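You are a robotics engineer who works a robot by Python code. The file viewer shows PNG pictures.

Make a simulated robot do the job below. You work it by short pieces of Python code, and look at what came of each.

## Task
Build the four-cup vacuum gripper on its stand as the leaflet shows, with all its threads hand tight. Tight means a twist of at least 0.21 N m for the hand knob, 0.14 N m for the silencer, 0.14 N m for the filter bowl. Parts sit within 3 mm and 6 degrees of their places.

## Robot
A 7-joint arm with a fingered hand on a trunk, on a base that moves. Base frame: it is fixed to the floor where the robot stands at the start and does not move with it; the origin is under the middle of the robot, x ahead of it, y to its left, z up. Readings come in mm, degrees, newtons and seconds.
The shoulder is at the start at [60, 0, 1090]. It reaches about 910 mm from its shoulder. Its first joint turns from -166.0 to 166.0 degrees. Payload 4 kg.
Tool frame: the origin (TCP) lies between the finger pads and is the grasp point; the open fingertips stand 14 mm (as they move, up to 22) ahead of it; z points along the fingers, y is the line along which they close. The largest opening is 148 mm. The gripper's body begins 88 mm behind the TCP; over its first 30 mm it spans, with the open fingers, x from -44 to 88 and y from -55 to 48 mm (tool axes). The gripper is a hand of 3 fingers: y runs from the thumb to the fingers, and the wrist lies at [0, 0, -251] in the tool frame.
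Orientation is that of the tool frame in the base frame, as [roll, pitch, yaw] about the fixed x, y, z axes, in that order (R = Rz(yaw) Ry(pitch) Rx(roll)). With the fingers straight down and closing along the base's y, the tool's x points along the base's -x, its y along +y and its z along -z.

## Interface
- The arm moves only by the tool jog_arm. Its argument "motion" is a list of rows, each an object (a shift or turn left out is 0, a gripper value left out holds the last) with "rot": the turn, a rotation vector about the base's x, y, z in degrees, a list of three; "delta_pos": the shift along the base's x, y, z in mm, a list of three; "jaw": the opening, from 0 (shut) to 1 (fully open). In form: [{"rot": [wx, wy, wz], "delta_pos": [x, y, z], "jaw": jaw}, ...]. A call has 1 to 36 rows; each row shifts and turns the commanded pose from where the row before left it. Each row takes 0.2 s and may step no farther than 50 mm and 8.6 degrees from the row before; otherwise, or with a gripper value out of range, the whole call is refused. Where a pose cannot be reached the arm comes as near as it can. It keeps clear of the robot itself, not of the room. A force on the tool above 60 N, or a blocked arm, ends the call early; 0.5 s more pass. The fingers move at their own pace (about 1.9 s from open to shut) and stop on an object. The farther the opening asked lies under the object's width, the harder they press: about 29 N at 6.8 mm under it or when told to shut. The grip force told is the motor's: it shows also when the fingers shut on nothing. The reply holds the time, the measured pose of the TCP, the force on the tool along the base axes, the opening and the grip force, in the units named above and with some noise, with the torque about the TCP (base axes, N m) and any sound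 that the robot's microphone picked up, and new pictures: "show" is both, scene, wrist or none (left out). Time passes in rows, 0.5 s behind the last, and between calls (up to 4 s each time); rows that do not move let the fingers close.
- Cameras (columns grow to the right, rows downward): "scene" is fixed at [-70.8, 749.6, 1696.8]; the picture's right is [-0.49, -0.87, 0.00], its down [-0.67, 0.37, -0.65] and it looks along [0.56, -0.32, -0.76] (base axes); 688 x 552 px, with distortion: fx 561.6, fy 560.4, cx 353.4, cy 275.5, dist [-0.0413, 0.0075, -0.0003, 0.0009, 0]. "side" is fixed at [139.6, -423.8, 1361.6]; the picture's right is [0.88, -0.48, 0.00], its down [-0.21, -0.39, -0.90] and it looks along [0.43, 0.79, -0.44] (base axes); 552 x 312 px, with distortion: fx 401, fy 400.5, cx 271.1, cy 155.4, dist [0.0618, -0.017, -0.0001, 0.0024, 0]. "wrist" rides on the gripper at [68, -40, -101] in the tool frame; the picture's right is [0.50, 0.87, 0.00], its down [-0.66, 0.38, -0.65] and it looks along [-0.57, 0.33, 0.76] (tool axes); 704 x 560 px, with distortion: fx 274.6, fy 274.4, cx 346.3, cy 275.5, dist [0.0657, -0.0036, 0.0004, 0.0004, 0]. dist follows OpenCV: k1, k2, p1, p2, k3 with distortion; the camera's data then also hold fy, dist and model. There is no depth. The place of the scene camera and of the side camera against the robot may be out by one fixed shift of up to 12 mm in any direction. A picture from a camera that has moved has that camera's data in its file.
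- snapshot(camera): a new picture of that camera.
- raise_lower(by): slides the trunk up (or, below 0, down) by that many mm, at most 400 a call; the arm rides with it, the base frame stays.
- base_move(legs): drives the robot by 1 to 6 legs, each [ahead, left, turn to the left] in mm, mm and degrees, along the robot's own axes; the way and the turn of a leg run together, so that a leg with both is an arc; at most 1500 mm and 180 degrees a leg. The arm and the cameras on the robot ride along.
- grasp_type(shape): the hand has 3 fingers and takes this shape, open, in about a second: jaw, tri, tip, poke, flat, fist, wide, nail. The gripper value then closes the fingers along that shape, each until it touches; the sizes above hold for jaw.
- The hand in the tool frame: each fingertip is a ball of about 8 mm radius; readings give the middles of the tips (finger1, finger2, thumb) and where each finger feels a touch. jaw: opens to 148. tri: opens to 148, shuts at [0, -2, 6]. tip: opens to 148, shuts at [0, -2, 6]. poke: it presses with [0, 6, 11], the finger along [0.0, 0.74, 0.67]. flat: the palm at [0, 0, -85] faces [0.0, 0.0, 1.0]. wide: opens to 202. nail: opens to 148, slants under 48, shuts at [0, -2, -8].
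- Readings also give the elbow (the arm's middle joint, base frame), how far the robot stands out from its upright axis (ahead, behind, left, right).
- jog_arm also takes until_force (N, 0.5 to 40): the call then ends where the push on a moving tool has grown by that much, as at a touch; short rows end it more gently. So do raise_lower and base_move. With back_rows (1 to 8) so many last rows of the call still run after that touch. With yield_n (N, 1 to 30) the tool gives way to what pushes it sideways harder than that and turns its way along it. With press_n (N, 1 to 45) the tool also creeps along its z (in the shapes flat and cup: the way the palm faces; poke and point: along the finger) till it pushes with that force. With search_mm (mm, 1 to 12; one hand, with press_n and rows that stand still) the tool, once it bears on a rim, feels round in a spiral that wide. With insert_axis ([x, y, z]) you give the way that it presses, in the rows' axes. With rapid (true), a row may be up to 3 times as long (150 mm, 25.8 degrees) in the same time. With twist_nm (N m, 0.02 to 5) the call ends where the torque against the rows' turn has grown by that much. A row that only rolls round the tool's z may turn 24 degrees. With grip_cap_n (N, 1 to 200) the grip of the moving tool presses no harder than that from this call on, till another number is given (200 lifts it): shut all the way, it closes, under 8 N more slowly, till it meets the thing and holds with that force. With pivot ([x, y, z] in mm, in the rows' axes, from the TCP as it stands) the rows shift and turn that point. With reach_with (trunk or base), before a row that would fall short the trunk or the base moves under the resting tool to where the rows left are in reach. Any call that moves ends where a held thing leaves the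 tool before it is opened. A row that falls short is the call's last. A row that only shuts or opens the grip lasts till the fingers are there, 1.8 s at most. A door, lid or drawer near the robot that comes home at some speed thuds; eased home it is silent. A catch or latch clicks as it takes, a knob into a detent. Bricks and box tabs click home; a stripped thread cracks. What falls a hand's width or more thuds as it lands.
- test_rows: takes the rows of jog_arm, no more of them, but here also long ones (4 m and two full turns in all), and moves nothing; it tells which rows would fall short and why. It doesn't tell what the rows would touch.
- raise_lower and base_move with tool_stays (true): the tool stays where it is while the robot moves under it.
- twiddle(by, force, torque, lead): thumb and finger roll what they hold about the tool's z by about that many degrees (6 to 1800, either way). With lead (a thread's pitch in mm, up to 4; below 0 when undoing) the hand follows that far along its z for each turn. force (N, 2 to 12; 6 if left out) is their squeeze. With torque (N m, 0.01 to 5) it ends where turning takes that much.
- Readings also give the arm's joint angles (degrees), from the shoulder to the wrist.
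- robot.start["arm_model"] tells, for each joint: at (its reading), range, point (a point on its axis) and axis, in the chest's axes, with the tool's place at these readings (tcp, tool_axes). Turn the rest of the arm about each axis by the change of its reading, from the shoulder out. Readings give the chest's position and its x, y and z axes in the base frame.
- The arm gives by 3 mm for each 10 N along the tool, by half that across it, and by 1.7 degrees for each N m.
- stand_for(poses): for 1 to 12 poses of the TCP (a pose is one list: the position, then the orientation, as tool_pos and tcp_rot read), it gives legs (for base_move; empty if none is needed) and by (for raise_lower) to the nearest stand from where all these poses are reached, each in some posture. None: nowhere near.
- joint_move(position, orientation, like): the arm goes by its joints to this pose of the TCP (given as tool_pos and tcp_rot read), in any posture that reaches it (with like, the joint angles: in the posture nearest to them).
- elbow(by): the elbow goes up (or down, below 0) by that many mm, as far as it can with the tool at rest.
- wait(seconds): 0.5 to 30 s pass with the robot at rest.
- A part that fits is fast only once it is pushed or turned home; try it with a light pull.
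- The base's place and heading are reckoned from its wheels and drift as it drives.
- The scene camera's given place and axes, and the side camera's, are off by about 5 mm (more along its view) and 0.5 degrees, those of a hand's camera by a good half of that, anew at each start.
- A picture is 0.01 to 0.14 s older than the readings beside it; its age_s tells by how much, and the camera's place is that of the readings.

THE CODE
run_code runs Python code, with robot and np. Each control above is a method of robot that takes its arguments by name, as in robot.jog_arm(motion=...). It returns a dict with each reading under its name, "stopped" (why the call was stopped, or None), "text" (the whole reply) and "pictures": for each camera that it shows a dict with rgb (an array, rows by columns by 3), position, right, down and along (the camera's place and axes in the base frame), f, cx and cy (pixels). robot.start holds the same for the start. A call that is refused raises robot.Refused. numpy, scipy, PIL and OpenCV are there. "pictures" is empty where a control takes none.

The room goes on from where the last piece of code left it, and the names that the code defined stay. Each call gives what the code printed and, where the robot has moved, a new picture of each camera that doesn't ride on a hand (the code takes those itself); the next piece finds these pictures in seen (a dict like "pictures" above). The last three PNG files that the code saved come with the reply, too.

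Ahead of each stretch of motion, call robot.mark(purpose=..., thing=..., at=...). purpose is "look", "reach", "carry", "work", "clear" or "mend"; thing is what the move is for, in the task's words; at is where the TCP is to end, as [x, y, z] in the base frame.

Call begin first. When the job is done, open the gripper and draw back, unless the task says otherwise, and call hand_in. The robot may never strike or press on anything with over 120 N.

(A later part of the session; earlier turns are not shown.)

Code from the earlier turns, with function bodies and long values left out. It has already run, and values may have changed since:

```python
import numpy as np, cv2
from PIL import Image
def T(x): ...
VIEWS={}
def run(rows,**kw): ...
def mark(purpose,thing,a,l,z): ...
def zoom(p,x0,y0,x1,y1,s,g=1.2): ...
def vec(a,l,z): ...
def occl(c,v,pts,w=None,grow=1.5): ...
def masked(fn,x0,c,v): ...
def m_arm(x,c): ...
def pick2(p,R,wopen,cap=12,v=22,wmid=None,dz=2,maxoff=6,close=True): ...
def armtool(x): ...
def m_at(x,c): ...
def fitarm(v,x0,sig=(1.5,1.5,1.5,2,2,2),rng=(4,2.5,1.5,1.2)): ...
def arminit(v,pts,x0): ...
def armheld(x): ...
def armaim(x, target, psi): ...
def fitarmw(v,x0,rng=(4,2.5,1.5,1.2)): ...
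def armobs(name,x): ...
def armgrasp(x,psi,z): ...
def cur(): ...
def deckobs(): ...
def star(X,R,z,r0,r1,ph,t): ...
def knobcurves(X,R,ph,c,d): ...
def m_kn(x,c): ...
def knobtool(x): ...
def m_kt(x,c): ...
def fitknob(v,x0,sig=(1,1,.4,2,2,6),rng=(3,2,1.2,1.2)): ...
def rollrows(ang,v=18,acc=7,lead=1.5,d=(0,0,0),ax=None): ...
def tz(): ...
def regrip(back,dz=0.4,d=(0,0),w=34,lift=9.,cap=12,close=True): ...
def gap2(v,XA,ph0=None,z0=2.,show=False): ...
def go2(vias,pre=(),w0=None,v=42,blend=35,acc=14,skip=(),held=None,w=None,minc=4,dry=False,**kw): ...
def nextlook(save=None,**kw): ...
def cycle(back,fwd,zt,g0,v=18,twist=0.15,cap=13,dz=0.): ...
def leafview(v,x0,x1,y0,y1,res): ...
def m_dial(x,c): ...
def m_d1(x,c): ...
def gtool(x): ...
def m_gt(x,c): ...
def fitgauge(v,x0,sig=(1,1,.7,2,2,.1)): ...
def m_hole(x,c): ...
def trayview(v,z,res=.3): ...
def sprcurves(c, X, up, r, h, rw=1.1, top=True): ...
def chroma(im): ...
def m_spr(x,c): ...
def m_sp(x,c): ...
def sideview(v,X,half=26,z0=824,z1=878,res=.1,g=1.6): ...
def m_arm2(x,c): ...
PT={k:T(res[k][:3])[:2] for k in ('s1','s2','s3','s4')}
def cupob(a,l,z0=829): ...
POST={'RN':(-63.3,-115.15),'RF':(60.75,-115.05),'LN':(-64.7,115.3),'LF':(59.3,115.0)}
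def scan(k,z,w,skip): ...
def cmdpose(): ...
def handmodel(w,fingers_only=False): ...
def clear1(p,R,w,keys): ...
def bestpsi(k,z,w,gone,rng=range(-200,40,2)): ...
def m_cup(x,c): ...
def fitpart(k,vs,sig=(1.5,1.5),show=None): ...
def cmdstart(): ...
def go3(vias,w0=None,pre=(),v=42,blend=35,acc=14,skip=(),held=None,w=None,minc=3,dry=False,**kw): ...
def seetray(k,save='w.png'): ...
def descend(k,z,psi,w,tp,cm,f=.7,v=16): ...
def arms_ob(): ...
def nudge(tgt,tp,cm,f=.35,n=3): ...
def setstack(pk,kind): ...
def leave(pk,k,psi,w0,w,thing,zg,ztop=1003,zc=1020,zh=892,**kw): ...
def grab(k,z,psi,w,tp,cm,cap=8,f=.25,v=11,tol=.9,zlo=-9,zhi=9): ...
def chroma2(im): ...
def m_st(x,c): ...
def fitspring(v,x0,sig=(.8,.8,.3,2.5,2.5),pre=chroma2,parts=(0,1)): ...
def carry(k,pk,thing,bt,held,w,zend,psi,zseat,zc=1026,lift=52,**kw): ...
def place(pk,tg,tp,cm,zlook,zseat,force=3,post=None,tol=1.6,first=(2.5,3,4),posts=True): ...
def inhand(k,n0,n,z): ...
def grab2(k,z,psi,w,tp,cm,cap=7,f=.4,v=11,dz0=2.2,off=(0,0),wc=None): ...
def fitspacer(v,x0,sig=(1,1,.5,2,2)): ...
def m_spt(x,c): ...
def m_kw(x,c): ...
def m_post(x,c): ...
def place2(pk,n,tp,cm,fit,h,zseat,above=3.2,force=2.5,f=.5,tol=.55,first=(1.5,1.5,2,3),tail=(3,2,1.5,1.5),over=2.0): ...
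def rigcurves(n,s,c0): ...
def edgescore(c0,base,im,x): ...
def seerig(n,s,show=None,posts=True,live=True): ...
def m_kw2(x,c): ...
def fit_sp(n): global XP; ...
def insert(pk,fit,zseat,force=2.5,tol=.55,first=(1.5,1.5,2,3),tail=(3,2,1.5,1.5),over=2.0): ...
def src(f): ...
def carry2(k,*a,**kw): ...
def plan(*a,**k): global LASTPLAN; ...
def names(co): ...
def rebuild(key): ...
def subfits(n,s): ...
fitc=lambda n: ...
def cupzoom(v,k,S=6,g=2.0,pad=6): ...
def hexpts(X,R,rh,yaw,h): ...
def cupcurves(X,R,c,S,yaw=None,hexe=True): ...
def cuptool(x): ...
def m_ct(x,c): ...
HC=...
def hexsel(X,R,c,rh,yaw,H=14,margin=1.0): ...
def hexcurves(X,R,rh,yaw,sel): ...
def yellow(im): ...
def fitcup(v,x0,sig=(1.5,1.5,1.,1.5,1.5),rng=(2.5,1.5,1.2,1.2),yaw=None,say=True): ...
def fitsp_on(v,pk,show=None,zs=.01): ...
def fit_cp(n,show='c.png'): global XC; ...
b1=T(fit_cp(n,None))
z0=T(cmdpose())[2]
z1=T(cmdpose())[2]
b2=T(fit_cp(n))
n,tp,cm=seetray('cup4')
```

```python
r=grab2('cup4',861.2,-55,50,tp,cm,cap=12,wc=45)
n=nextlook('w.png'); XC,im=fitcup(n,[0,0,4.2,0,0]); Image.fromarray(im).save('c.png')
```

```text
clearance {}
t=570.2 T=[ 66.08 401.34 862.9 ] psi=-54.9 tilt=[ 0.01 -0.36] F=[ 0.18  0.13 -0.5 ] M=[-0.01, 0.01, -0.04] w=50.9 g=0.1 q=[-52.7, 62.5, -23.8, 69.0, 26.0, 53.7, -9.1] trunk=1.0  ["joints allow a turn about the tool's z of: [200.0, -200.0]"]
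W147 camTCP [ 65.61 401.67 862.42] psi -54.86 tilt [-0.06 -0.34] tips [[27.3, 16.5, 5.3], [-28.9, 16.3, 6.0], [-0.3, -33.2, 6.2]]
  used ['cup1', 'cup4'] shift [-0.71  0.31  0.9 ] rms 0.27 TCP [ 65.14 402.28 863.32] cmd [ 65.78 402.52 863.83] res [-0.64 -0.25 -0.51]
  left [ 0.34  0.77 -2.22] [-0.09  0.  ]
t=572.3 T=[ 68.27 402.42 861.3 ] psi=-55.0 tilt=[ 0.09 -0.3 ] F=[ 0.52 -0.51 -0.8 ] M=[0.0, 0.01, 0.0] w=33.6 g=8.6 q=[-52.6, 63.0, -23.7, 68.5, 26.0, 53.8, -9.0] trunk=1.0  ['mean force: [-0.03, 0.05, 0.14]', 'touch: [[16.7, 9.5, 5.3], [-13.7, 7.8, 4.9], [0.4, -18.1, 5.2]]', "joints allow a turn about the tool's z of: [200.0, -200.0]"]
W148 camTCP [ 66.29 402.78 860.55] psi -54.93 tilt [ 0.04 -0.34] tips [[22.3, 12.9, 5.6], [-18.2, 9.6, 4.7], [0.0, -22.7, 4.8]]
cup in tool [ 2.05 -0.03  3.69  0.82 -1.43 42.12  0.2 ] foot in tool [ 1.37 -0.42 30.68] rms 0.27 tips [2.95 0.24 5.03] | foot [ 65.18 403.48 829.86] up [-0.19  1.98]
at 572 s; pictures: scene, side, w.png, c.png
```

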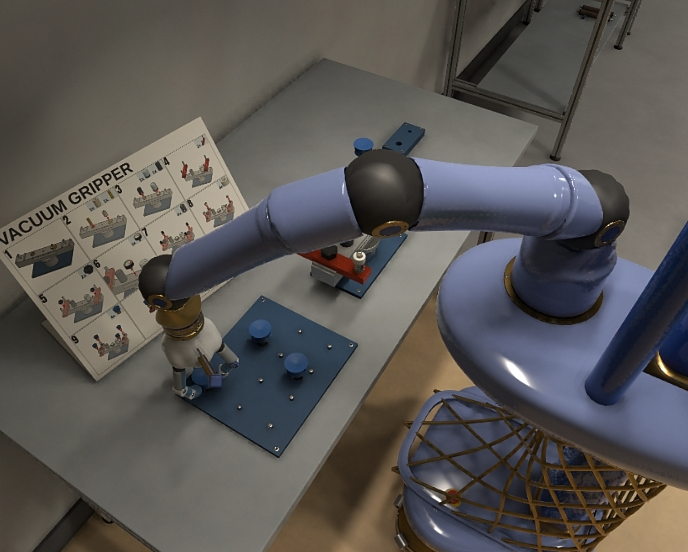

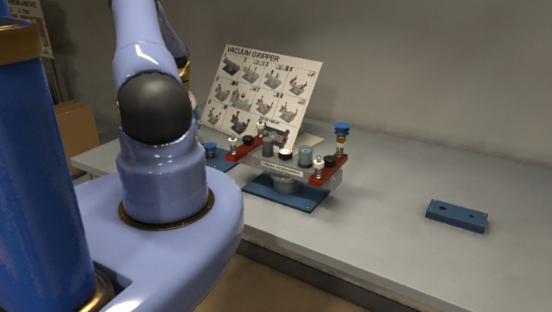

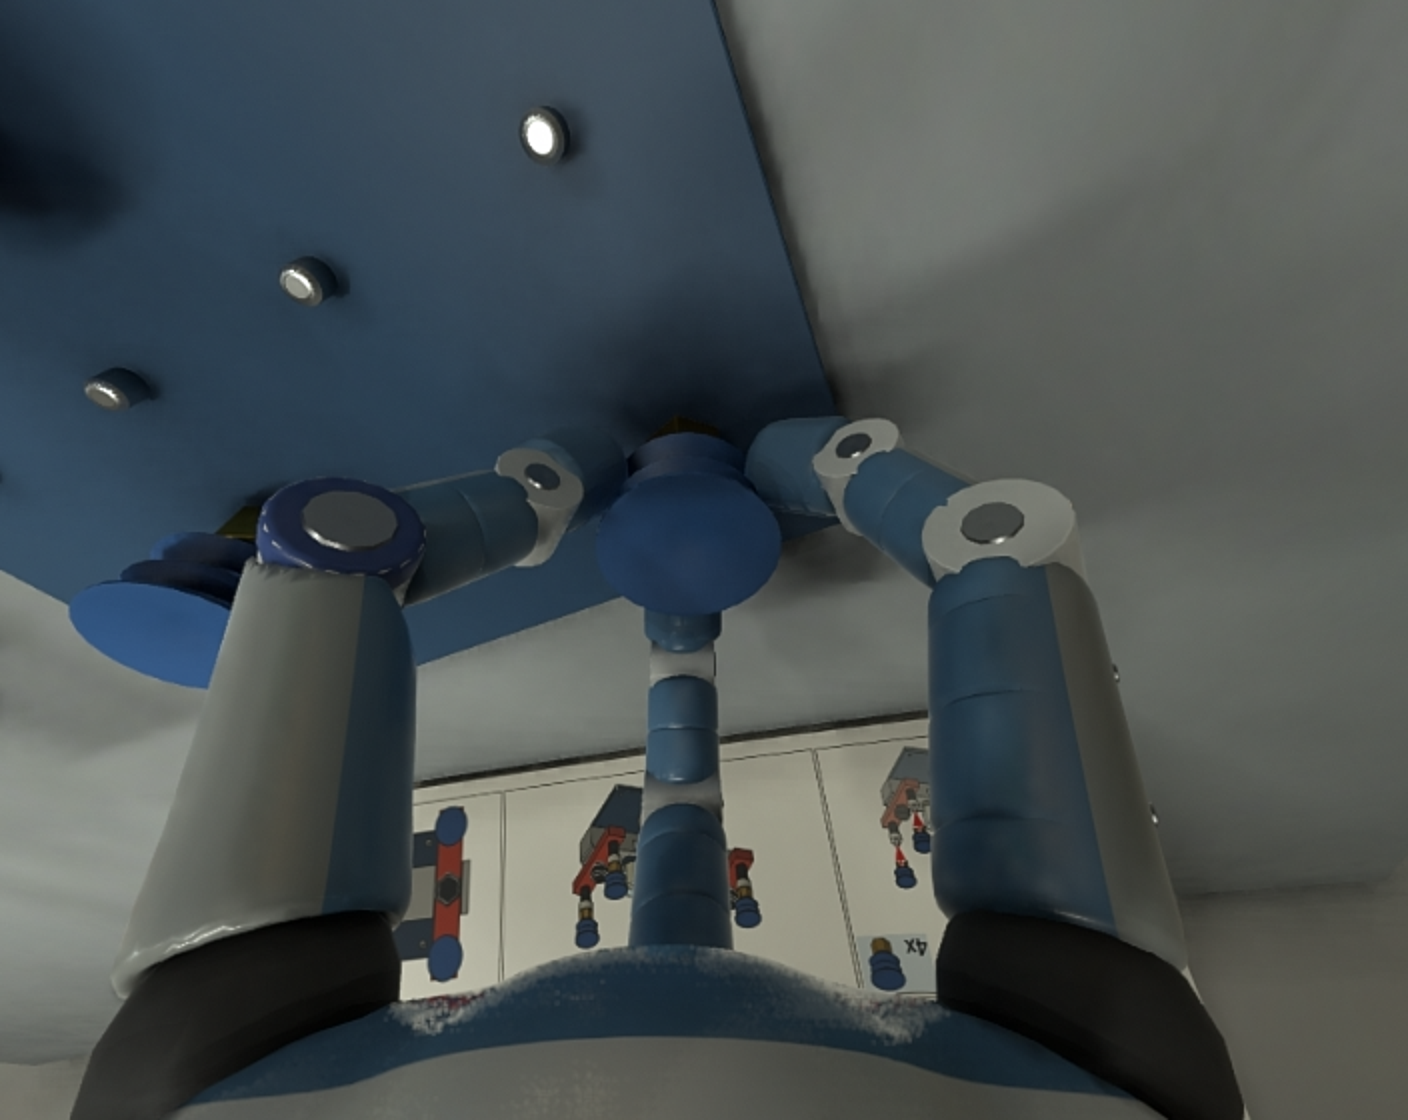

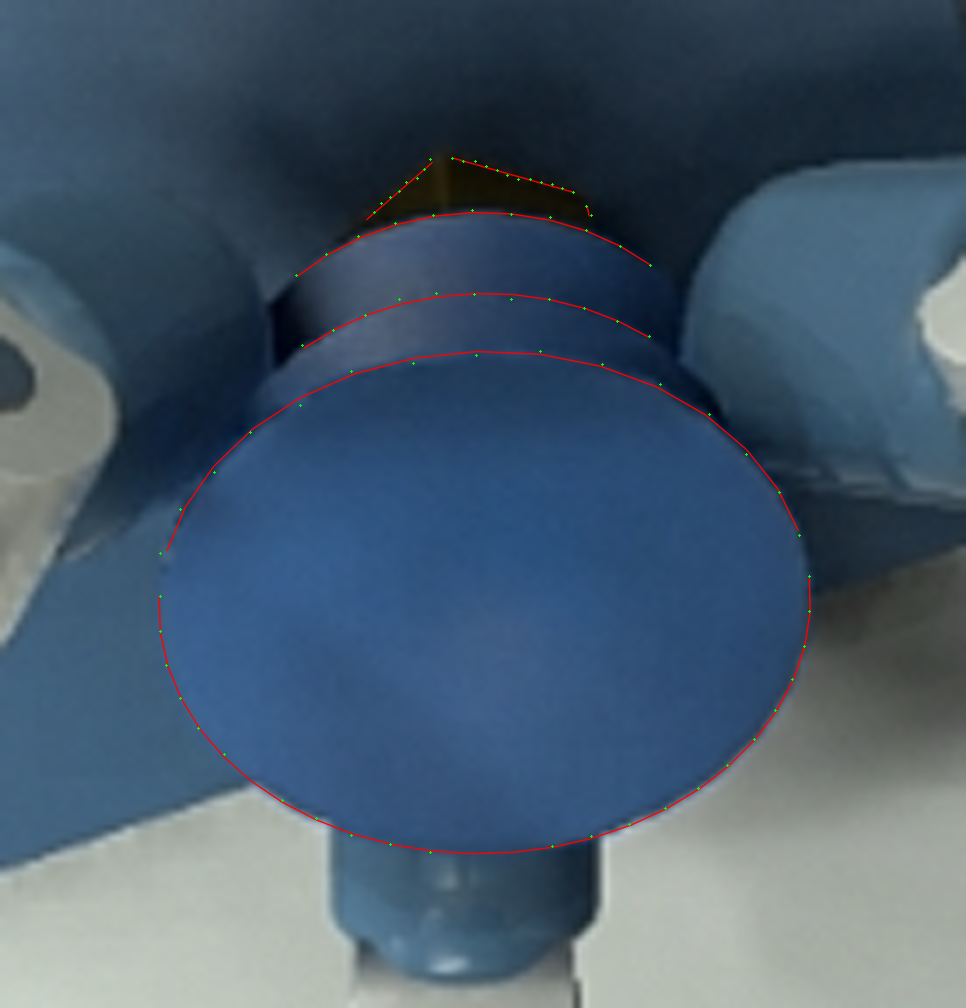

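```python
bt=cuptool(XC)[0]+[-.2,.1,.4]
carry2('cup4','RN','suction cup',bt,HC,32,1018.5,-50,998,lift=70,zc=1040)
n=nextlook('w.png'); tp,cm=seerig(n,'R',show='r.png'); XC,im=fitcup(n,XC,yaw=XC[5]); XC0=XC.copy(); b=T(fit_cp(n)); s_=fitsp_on(n,'RN'); print('foot',b,'left',np.array(POST['RN'])-b[:2])
```

```text
19 rows; clearance {'armRnear': (7.5, 56)}
t=576.6 T=[ -61.11 -115.02 1016.7 ] psi=-49.8 tilt=[0.04 0.42] F=[ 0.61 -0.34 -0.4 ] M=[0.03, 0.02, 0.03] w=33.6 g=9.0 q=[-17.0, 14.4, -46.2, 126.4, 15.3, 44.7, -78.7] trunk=1.0  ['touch: [[17.8, 8.6, 5.1], [-13.7, 6.7, 5.5], [1.2, -17.4, 4.9]]', "joints allow a turn about the tool's z of: [300.0, -100.0]"]
W149 camTCP [ -62.01 -114.93 1017.27] psi -49.69 tilt [0.03 0.37] tips [[21.7, 12.1, 4.9], [-18.2, 9.7, 5.3], [-0.4, -23.3, 5.4]]
   W149 off prior [ 0.11  0.17 -0.14] sd [0.09 0.08 0.19] rms 0.36 TCP [ -62.28 -115.08 1016.74] cmd [ -62.65 -115.17 1018.86] res [ 0.37  0.09 -2.12]
cup in tool [ 2.27 -0.72  3.21  1.1  -0.45 38.94  0.16] foot in tool [ 2.06 -1.24 30.2 ] rms 0.36 tips [ 2.43 -0.47  5.2 ] | foot [ -64.55 -114.11  986.54] up [0.52 0.68]
cup in tool [ 2.28 -0.7   3.22  0.98 -0.41 39.76  0.16] foot in tool [ 2.09 -1.16 30.21] rms 0.37 tips [ 2.43 -0.47  5.2 ] | foot [ -64.5  -114.04  986.53] up [0.45 0.57]
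  spacer at [ -63.24 -115.31  966.7 ] post (-63.25, -115.0) rms 0.40
foot [ -64.28 -114.13  986.13] left [ 1.03 -0.87]
at 577 s; pictures: scene, side, w.png, r.png, c.png
```

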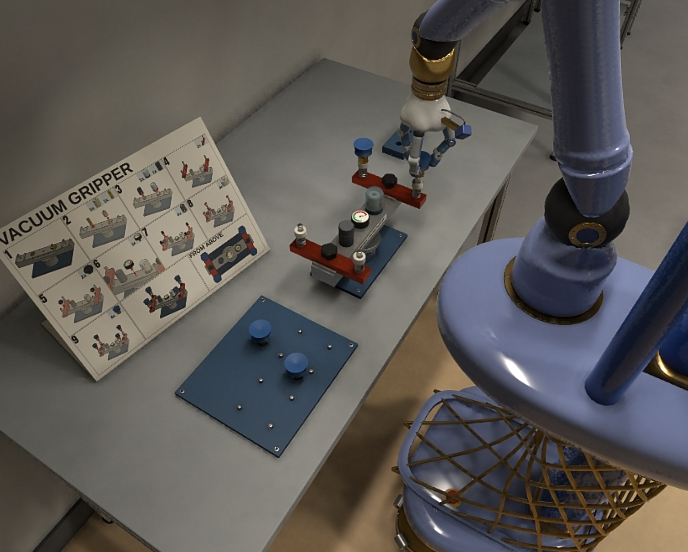

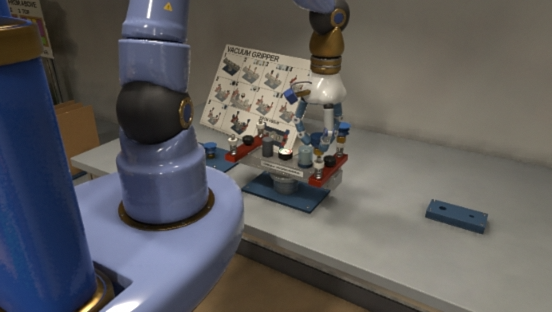

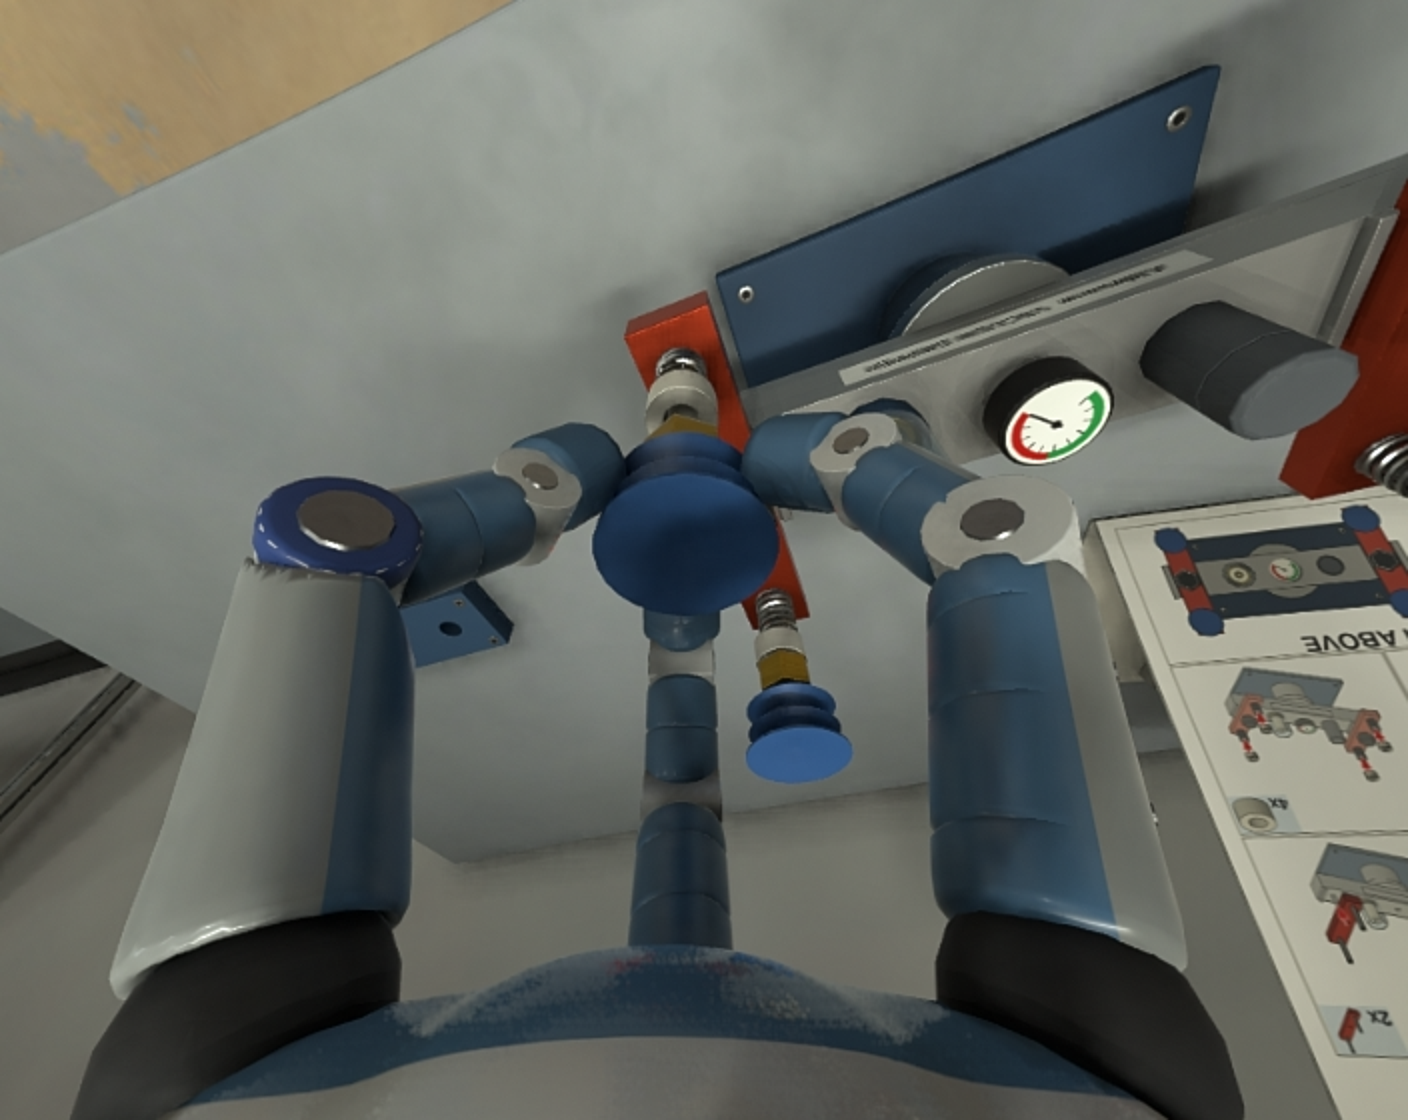

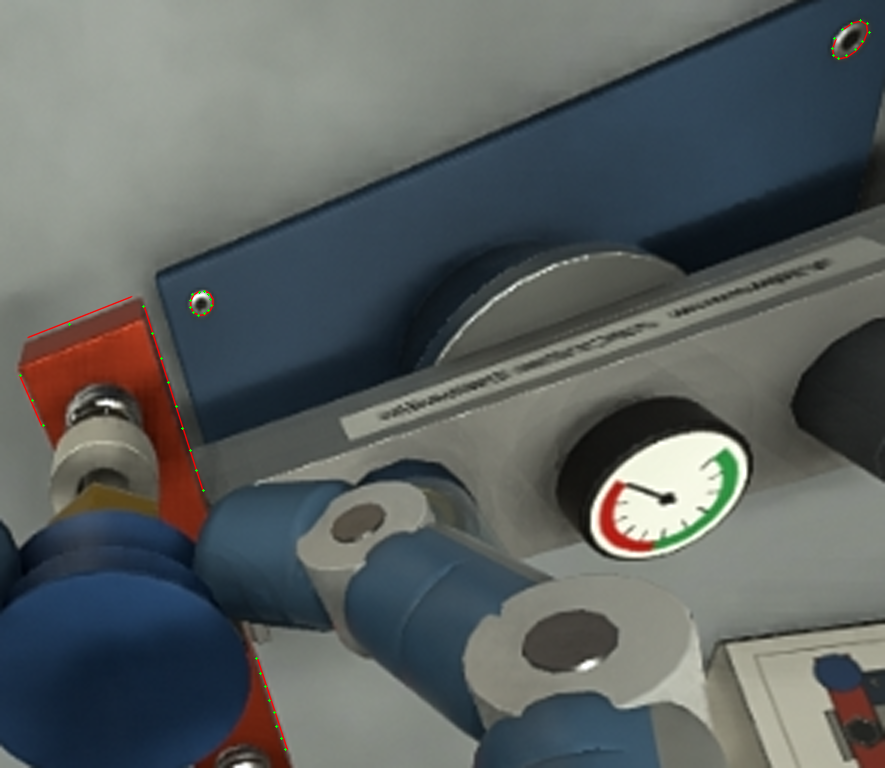

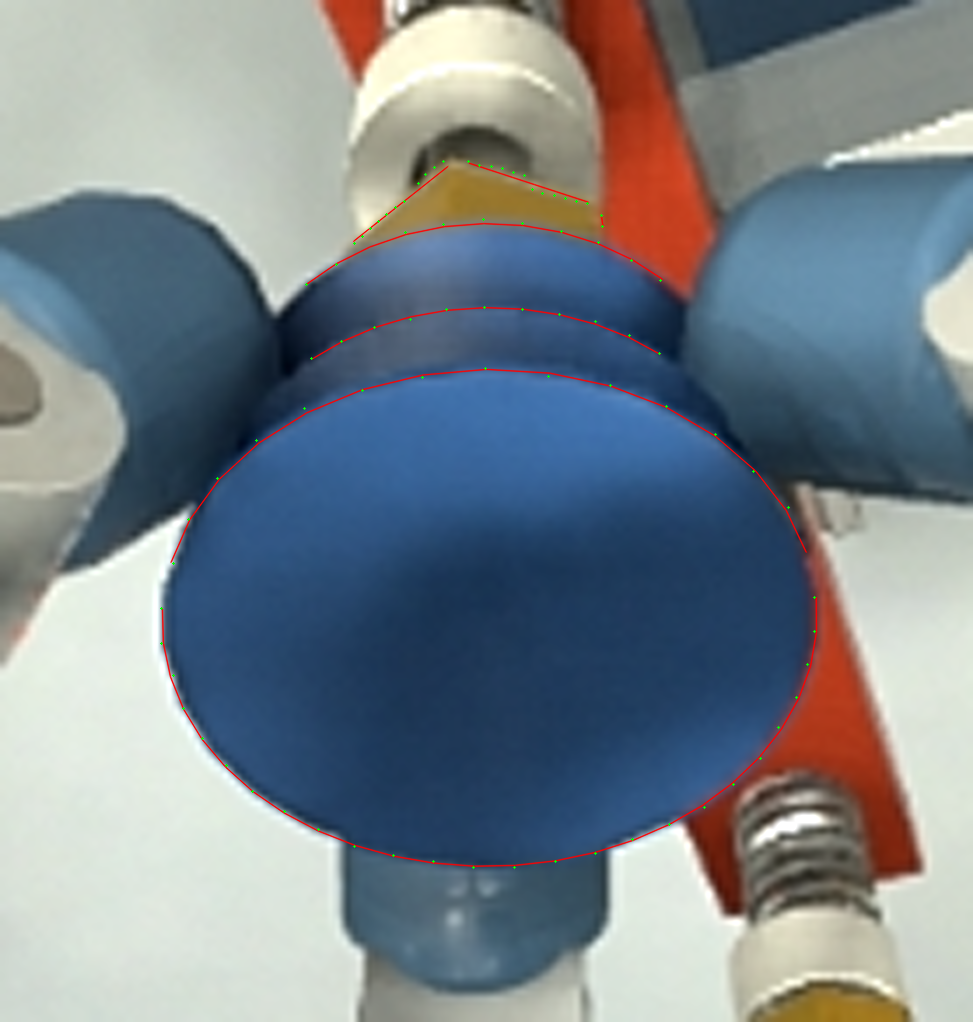

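```python
mark('carry','suction cup',*POST['RN'],998)
r=nudge(T(tp)+np.r_[np.array(POST['RN'])+[.3,0]-b[:2],982.6-b[2]],tp,cm,f=.2)
n=nextlook(); tp,cm=seerig(n,'R'); b=T(fit_cp(n)); s_=fitsp_on(n,'RN'); print('foot',b,'left',np.array(POST['RN'])-b[:2])
```

```text
t=577.7 T=[ -60.3  -116.03 1012.8 ] psi=-49.7 tilt=[-0.05  0.22] F=[ 0.06  0.31 -0.4 ] M=[0.0, -0.02, 0.0] w=33.6 g=8.4 q=[-16.3, 15.2, -45.7, 126.5, 16.1, 44.1, -79.5] trunk=1.0  ['touch: [[18.5, 7.9, 5.4], [-14.1, 6.3, 5.2], [1.3, -17.6, 5.4]]', "joints allow a turn about the tool's z of: [300.0, -100.0]"]
W150 camTCP [ -60.46 -116.6  1013.58] psi -49.74 tilt [0.1  0.31] tips [[21.7, 12.1, 4.9], [-18.4, 9.3, 5.3], [-0.4, -23.3, 5.4]]
   W150 off prior [-1.09  0.07 -1.04] sd [0.08 0.1  0.2 ] rms 0.46 TCP [ -62.16 -115.97 1012.05] cmd [ -61.05 -116.38 1013.53] res [-1.11  0.42 -1.48]
cup in tool [ 2.18 -0.66  3.27  0.6  -0.11 38.02  0.16] foot in tool [ 2.12 -0.94 30.27] rms 0.33 tips [ 2.43 -0.47  5.2 ] | foot [ -64.2  -114.79  981.79] up [0.29 0.16]
  spacer at [ -64.03 -115.2   966.7 ] post (-63.25, -115.0) rms 0.41
foot [ -63.98 -114.87  981.39] left [ 0.73 -0.13]
at 578 s; pictures: scene, side, c.png
```

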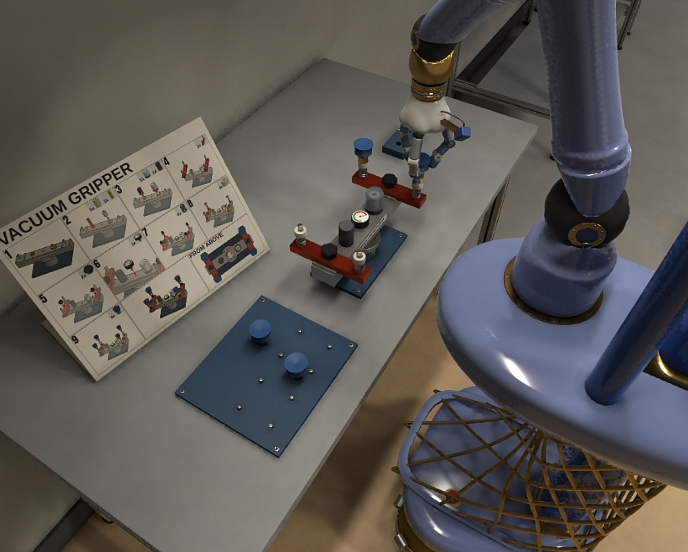

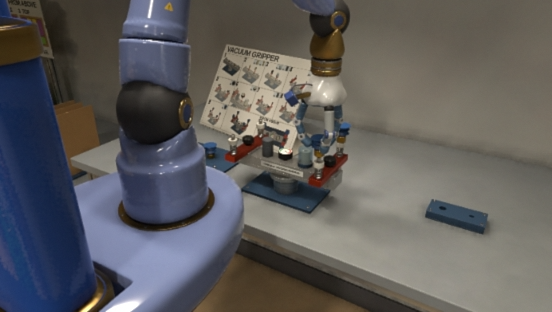

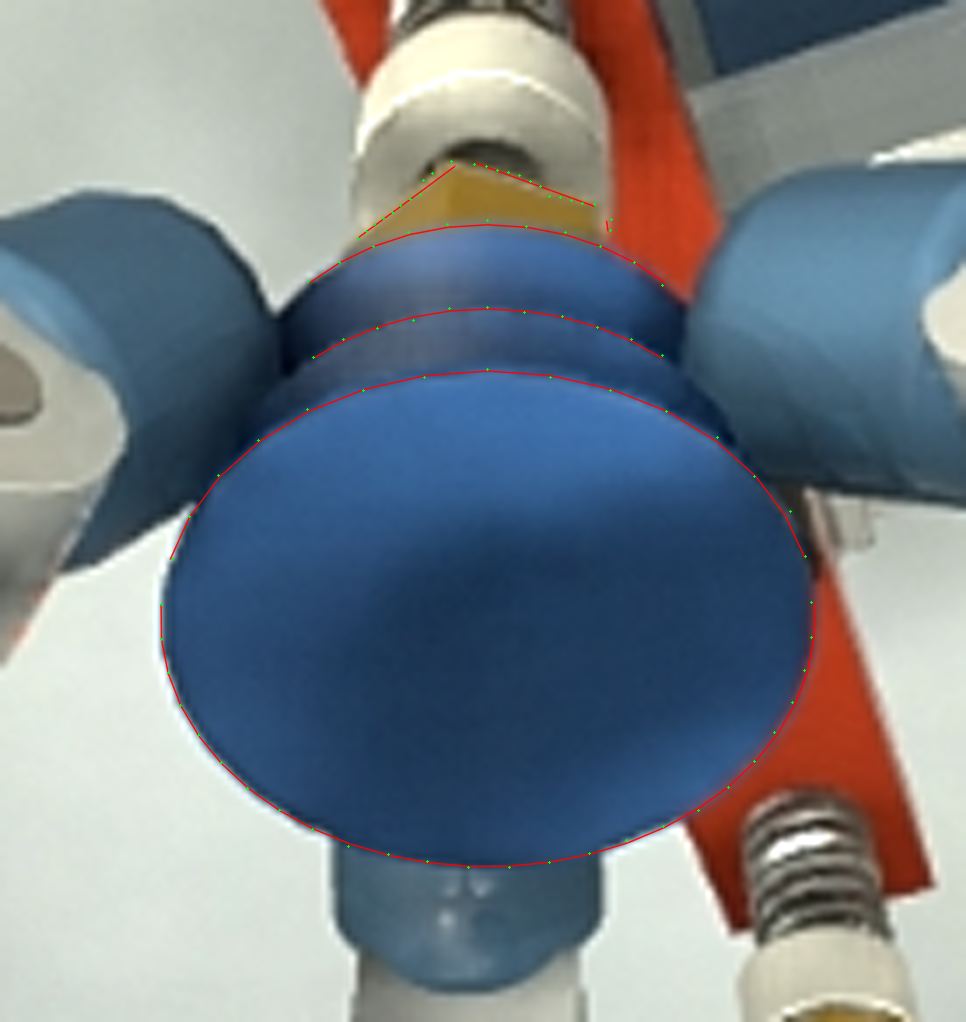

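```python
mark('work','suction cup',*POST['RN'],998)
st=[.8,1.3,1.5,1.5,2,2.5,2.5,2,1.5,1.2,1.2]
rows=[{'delta_pos':vec(*((.3,-.2) if i==0 else (.15,0) if i in (3,4,5) else (0,0)),-s)} for i,s in enumerate(st)]
r=run(rows,until_force=5.5)
n=nextlook(); tp,cm=seerig(n,'R'); b=T(fit_cp(n)); print('foot',b)
```

```text
t=580.6 T=[ -59.09 -115.9   998.1 ] psi=-49.7 tilt=[-0.05  0.22] F=[ 0.15 -0.77  0.8 ] M=[-0.01, 0.02, 0.05] w=33.9 g=12.6 q=[-14.6, 17.3, -44.0, 127.2, 18.5, 41.8, -81.6] trunk=1.0 stopped in row 11: the force on the tool changed by as much as was asked; the commanded pose now lies on the row's line, as far along as the tool got ['touch: [[17.2, 7.7, 3.2], [-14.3, 6.6, 3.9], [1.2, -18.0, 5.0]]', "joints allow a turn about the tool's z of: [300.0, -100.0]", 'heard: snap', "stopped in row 11: the force on the tool changed by as much as was asked; the commanded pose now lies on the row's line, as far along as the tool got"]
W151 camTCP [ -61.26 -116.53  998.01] psi -49.74 tilt [0.09 0.23] tips [[21.0, 11.5, 5.4], [-17.9, 8.8, 5.3], [-0.4, -23.3, 5.4]]
   W151 off prior [-0.65  0.25  0.17] sd [0.08 0.08 0.17] rms 0.37 TCP [ -61.59 -115.92  998.08] cmd [ -60.29 -116.38  998.23] res [-1.3   0.46 -0.15]
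cup in tool [ 2.69 -1.13  2.05  0.27  1.64 35.75  0.87] foot in tool [ 3.46 -1.26 29.04] rms 0.40 tips [ 2.32 -0.99  5.37] | foot [ -64.74 -113.98  969.05] up [ 1.18 -1.31]
foot [ -64.52 -114.06  968.65]
at 581 s; pictures: scene, side, c.png
```

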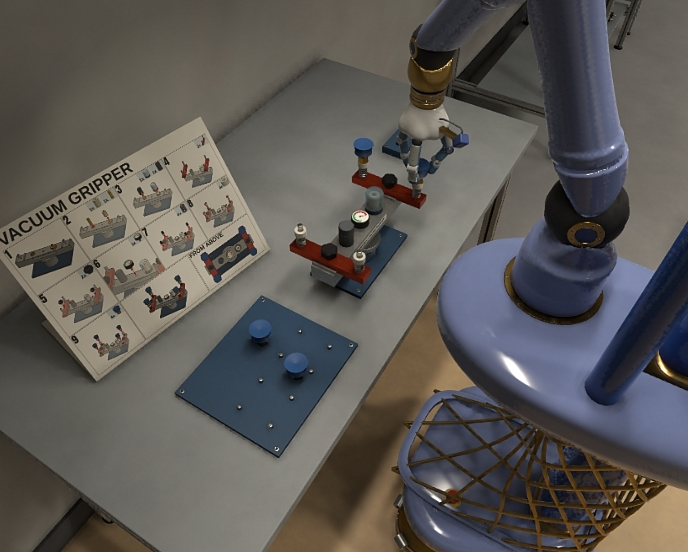

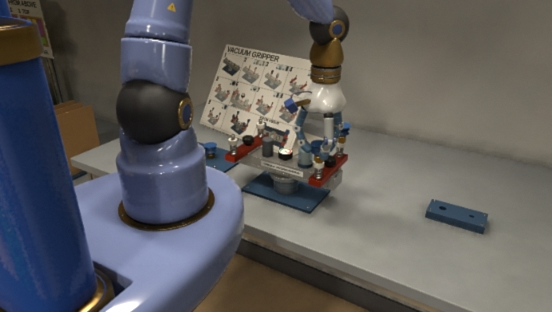

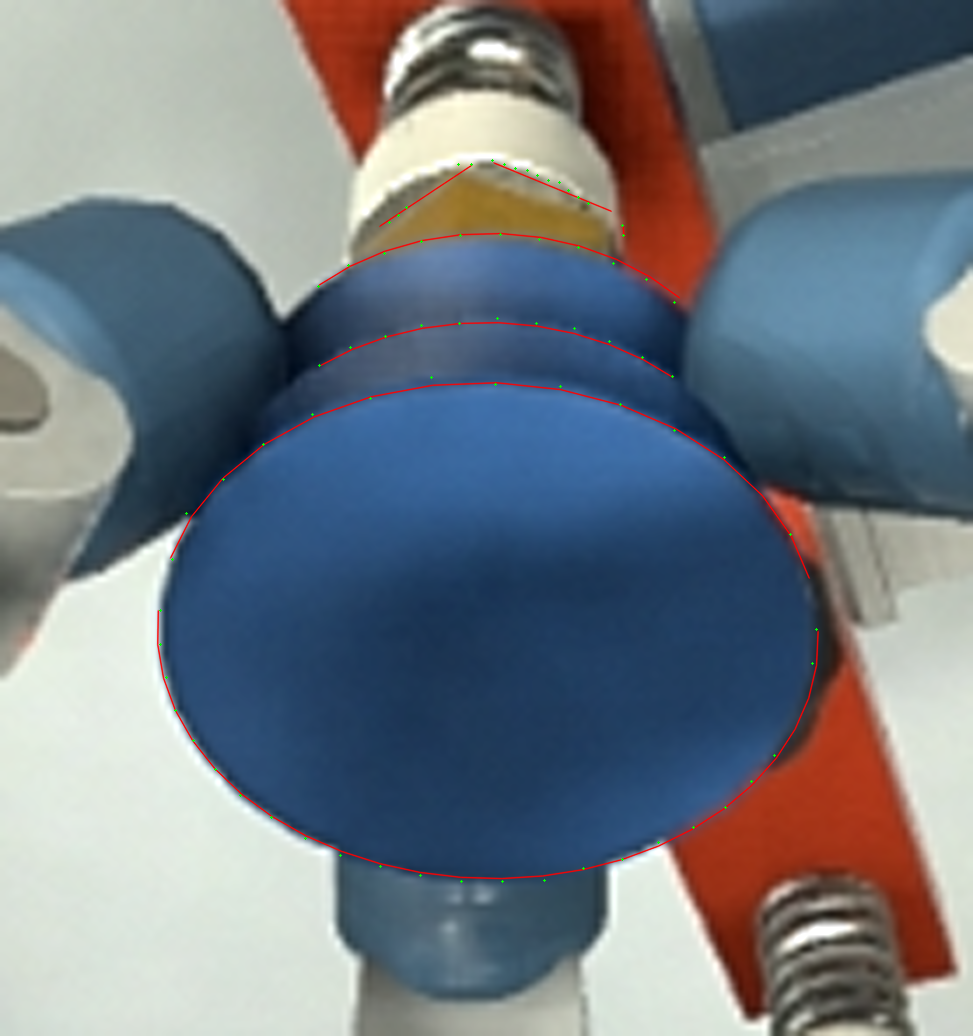

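```python
def presspull():
    z0=T(cmdpose())[2]
    r=run([{'delta_pos':vec(0,0,-1.)}]*5,until_force=8); z1=T(cmdpose())[2]; ok1=bool(r['stopped'])
    r=run([{'delta_pos':vec(0,0,1.)}]*5,until_force=5); z2=T(cmdpose())[2]; print('pressed',z1-z0,ok1,'pulled',z2-z1,bool(r['stopped'])); return ok1 and bool(r['stopped']) and z2-z1<2
ok=presspull(); n=nextlook(); Image.fromarray(zoom(VIEWS[n],280,170,410,320,7,1.3)).save('c.png')
```

```text
t=582.1 T=[ -59.93 -116.81  997.  ] psi=-49.7 tilt=[0.02 0.28] F=[ 1.43 -0.1   3.4 ] M=[-0.03, 0.03, 0.01] w=34.0 g=12.6 q=[-14.3, 17.4, -43.9, 127.2, 18.6, 41.7, -81.7] trunk=1.0 stopped in row 5: the force on the tool changed by as much as was asked; the commanded pose now lies on the row's line, as far along as the tool got ['touch: [[17.0, 8.0, 4.1], [-14.2, 6.6, 4.1], [1.1, -18.1, 4.3]]', "joints allow a turn about the tool's z of: [300.0, -100.0]", "stopped in row 5: the force on the tool changed by as much as was asked; the commanded pose now lies on the row's line, as far along as the tool got"]
t=583.4 T=[ -60.02 -115.73  998.7 ] psi=-49.7 tilt=[-0.05  0.22] F=[ 1.31 -2.2  -2.2 ] M=[-0.02, -0.02, 0.04] w=32.6 g=12.1 q=[-14.6, 17.1, -44.0, 127.3, 18.3, 41.7, -81.3] trunk=1.0 stopped in row 4: the force on the tool changed by as much as was asked; the commanded pose now lies on the row's line, as far along as the tool got ['touch: [[16.6, 7.8, 5.2], [-14.1, 5.5, 5.4], [0.4, -18.1, 5.0]]', "joints allow a turn about the tool's z of: [300.0, -100.0]", "stopped in row 4: the force on the tool changed by as much as was asked; the commanded pose now lies on the row's line, as far along as the tool got"]
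pressed -0.23393679675371004 True pulled 1.2694836635188267 True
W152 camTCP [ -61.44 -116.46  998.29] psi -49.72 tilt [0.14 0.18] tips [[21.0, 10.7, 4.6], [-18.9, 8.6, 5.1], [-0.4, -24.1, 5.3]]
at 583 s; pictures: scene, side, c.png
```

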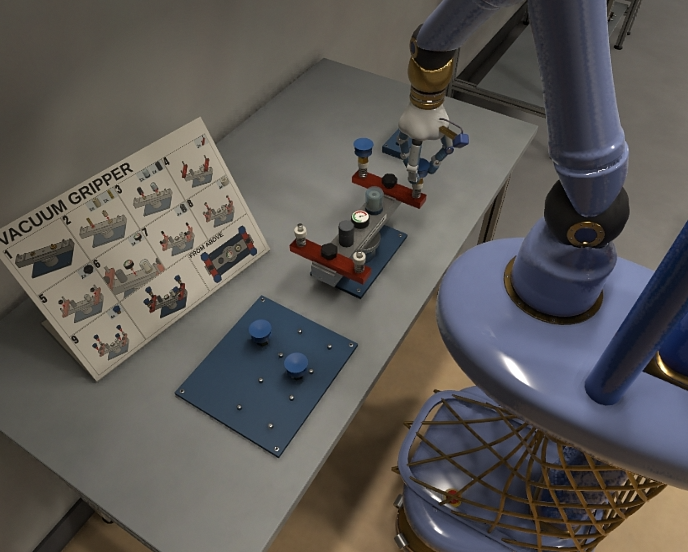

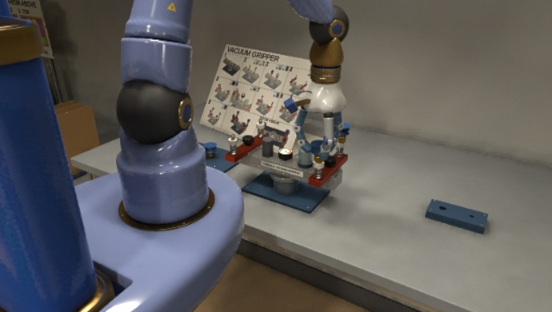

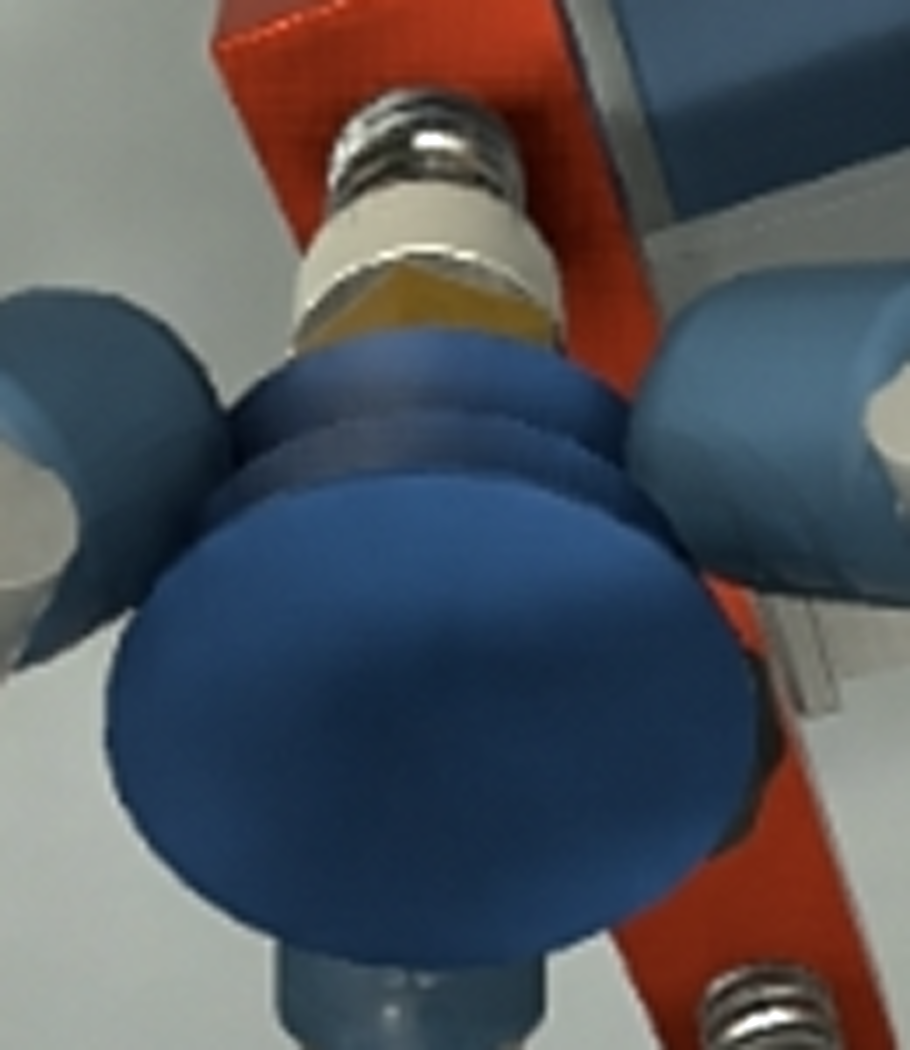

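```python
setstack('RN','cup')
r=leave('RN','cup1',-50,55,50,'suction cup',861.3,ztop=1028,zc=1030,zh=899,minc=2)
n,tp,cm=seetray('cup1'); print(fitpart('cup1',[n]),PT['cup1'])
```

```text
17 rows; clearance {'armRnear': (4.7, 3)}
t=588.4 T=[ 38.16 280.38 899.3 ] psi=-50.3 tilt=[-0.08 -0.06] F=[-0.57  0.42 -0.6 ] M=[-0.02, -0.01, 0.02] w=50.6 g=0.2 q=[-48.2, 45.2, -23.6, 97.8, 24.9, 42.4, -26.7] trunk=1.0  ["joints allow a turn about the tool's z of: [230.0, -210.0]"]
W153 camTCP [ 37.18 280.44 898.52] psi -50.40 tilt [-0.09 -0.07] tips [[28.0, 17.1, 6.3], [-28.3, 15.7, 6.3], [0.3, -34.5, 5.7]]
  used ['cup1', 'cup2'] shift [-0.04 -0.03  0.56] rms 0.35 TCP [ 37.13 280.43 899.09] cmd [ 40.54 280.19 899.03] res [-3.41  0.24  0.05]
[ 40.38 280.68] [ 40.41 280.68]
at 588 s; pictures: scene, side, w.png
```

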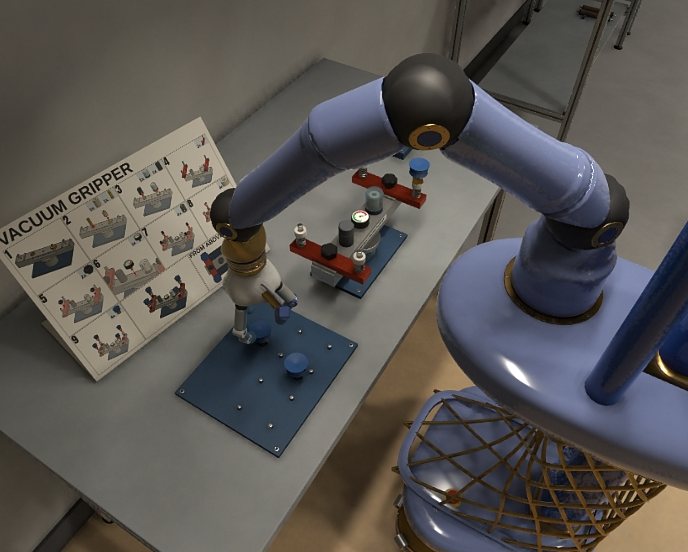

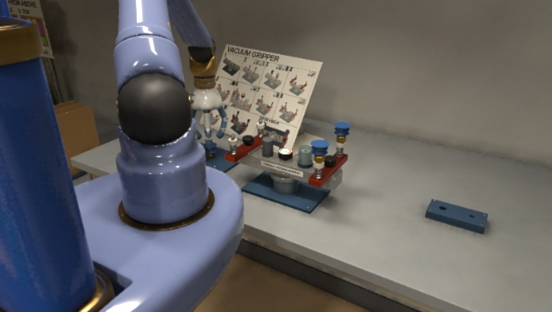

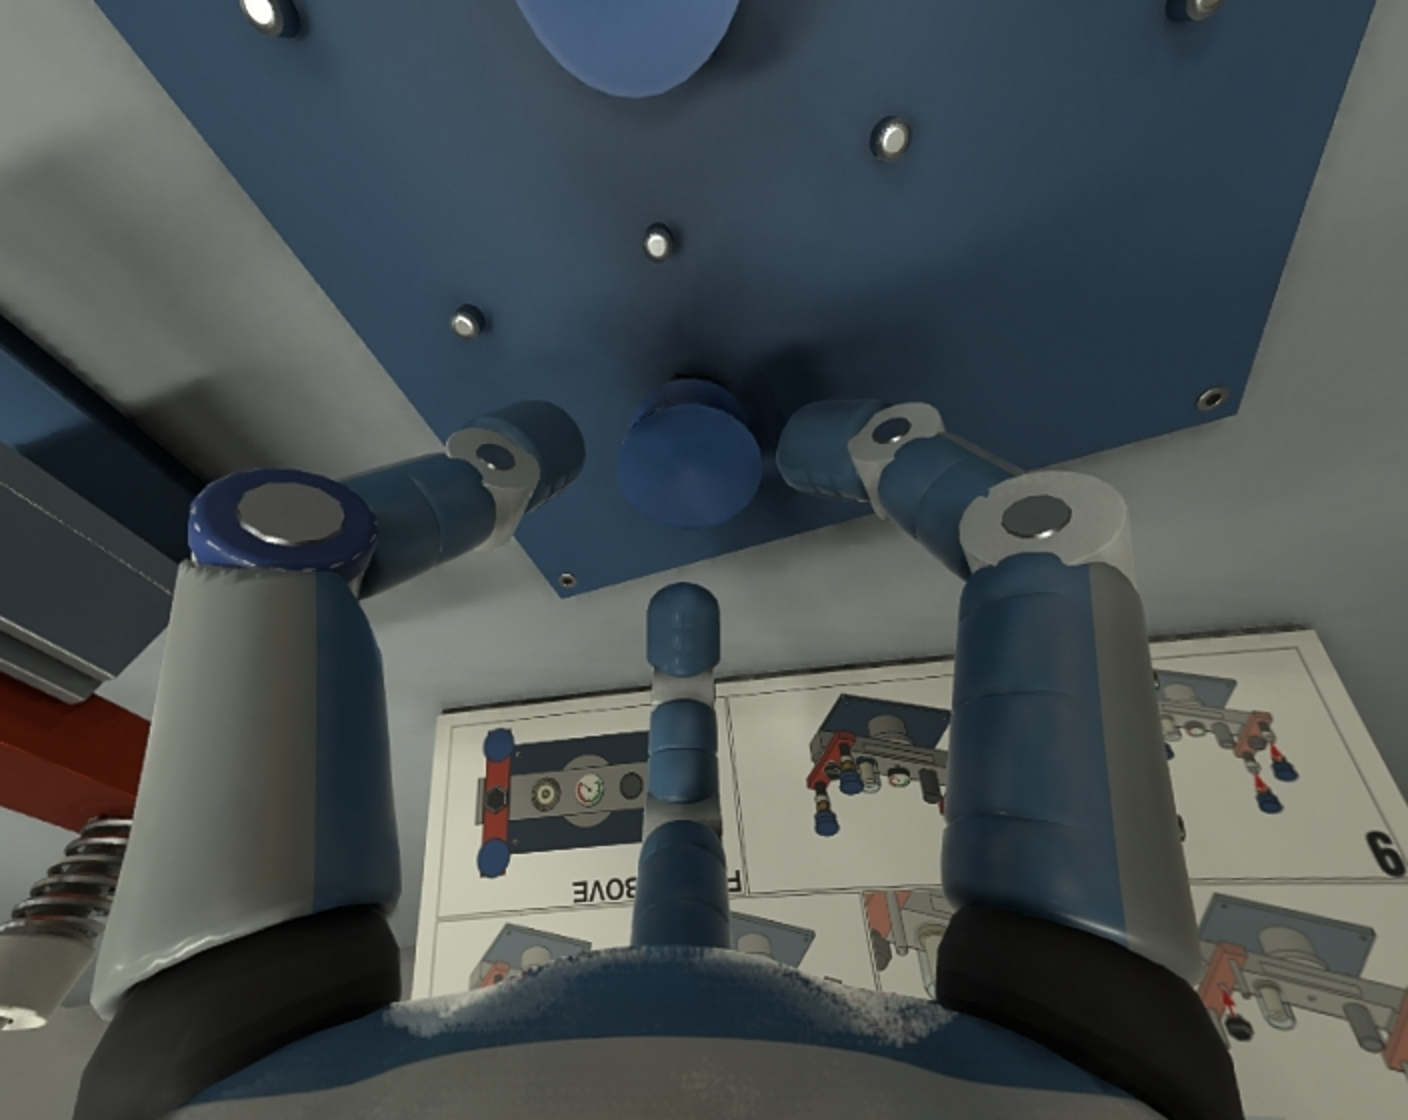

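```python
r=grab2('cup1',861.2,-50,50,tp,cm,cap=12,wc=45,f=.55)
n=nextlook(); XC,im=fitcup(n,[0,0,4.2,0,0]); Image.fromarray(im).save('c.png')
```

```text
clearance {}
t=589.6 T=[ 41.65 282.58 863.1 ] psi=-49.8 tilt=[-0.08 -0.06] F=[ 0.96 -0.53 -0.7 ] M=[-0.01, -0.01, -0.01] w=50.6 g=0.1 q=[-46.3, 49.7, -21.3, 96.5, 26.1, 38.9, -28.1] trunk=1.0  ["joints allow a turn about the tool's z of: [230.0, -210.0]"]
W154 camTCP [ 40.37 282.26 862.64] psi -49.91 tilt [-0.16 -0.12] tips [[28.0, 17.1, 6.3], [-28.3, 15.7, 6.3], [0.3, -34.5, 5.7]]
  used ['cup1', 'cup2'] shift [ 0.96 -0.83 -0.06] rms 0.38 TCP [ 40.82 281.08 862.59] cmd [ 42.16 280.52 863.17] res [-1.34  0.56 -0.58]
  left [-0.81 -0.3  -1.5 ] [-0.13 -0.01]
t=591.3 T=[ 41.21 281.57 860.9 ] psi=-49.8 tilt=[-0.08 -0.06] F=[ 0.01  0.22 -0.3 ] M=[0.02, 0.01, -0.02] w=37.3 g=12.5 q=[-46.2, 49.8, -21.1, 96.8, 26.2, 38.5, -28.2] trunk=1.0  ['mean force: [0.03, 0.03, 0.09]', 'touch: [[15.6, 7.1, 4.1], [-15.1, 7.6, 4.6], [0.0, -19.6, 3.7]]', "joints allow a turn about the tool's z of: [230.0, -210.0]"]
W155 camTCP [ 38.67 280.54 861.07] psi -49.83 tilt [-0.07 -0.13] tips [[20.5, 10.8, 4.0], [-19.6, 11.0, 4.4], [0.8, -24.0, 5.6]]
cup in tool [ 0.03 -0.9   3.51 -2.15 -0.61 52.75  0.55] foot in tool [-0.26  0.11 30.49] rms 0.25 tips [ 0.39 -0.79  4.67] | foot [ 38.89 280.34 830.58] up [-1.97 -0.79]
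at 591 s; pictures: scene, side, c.png
```

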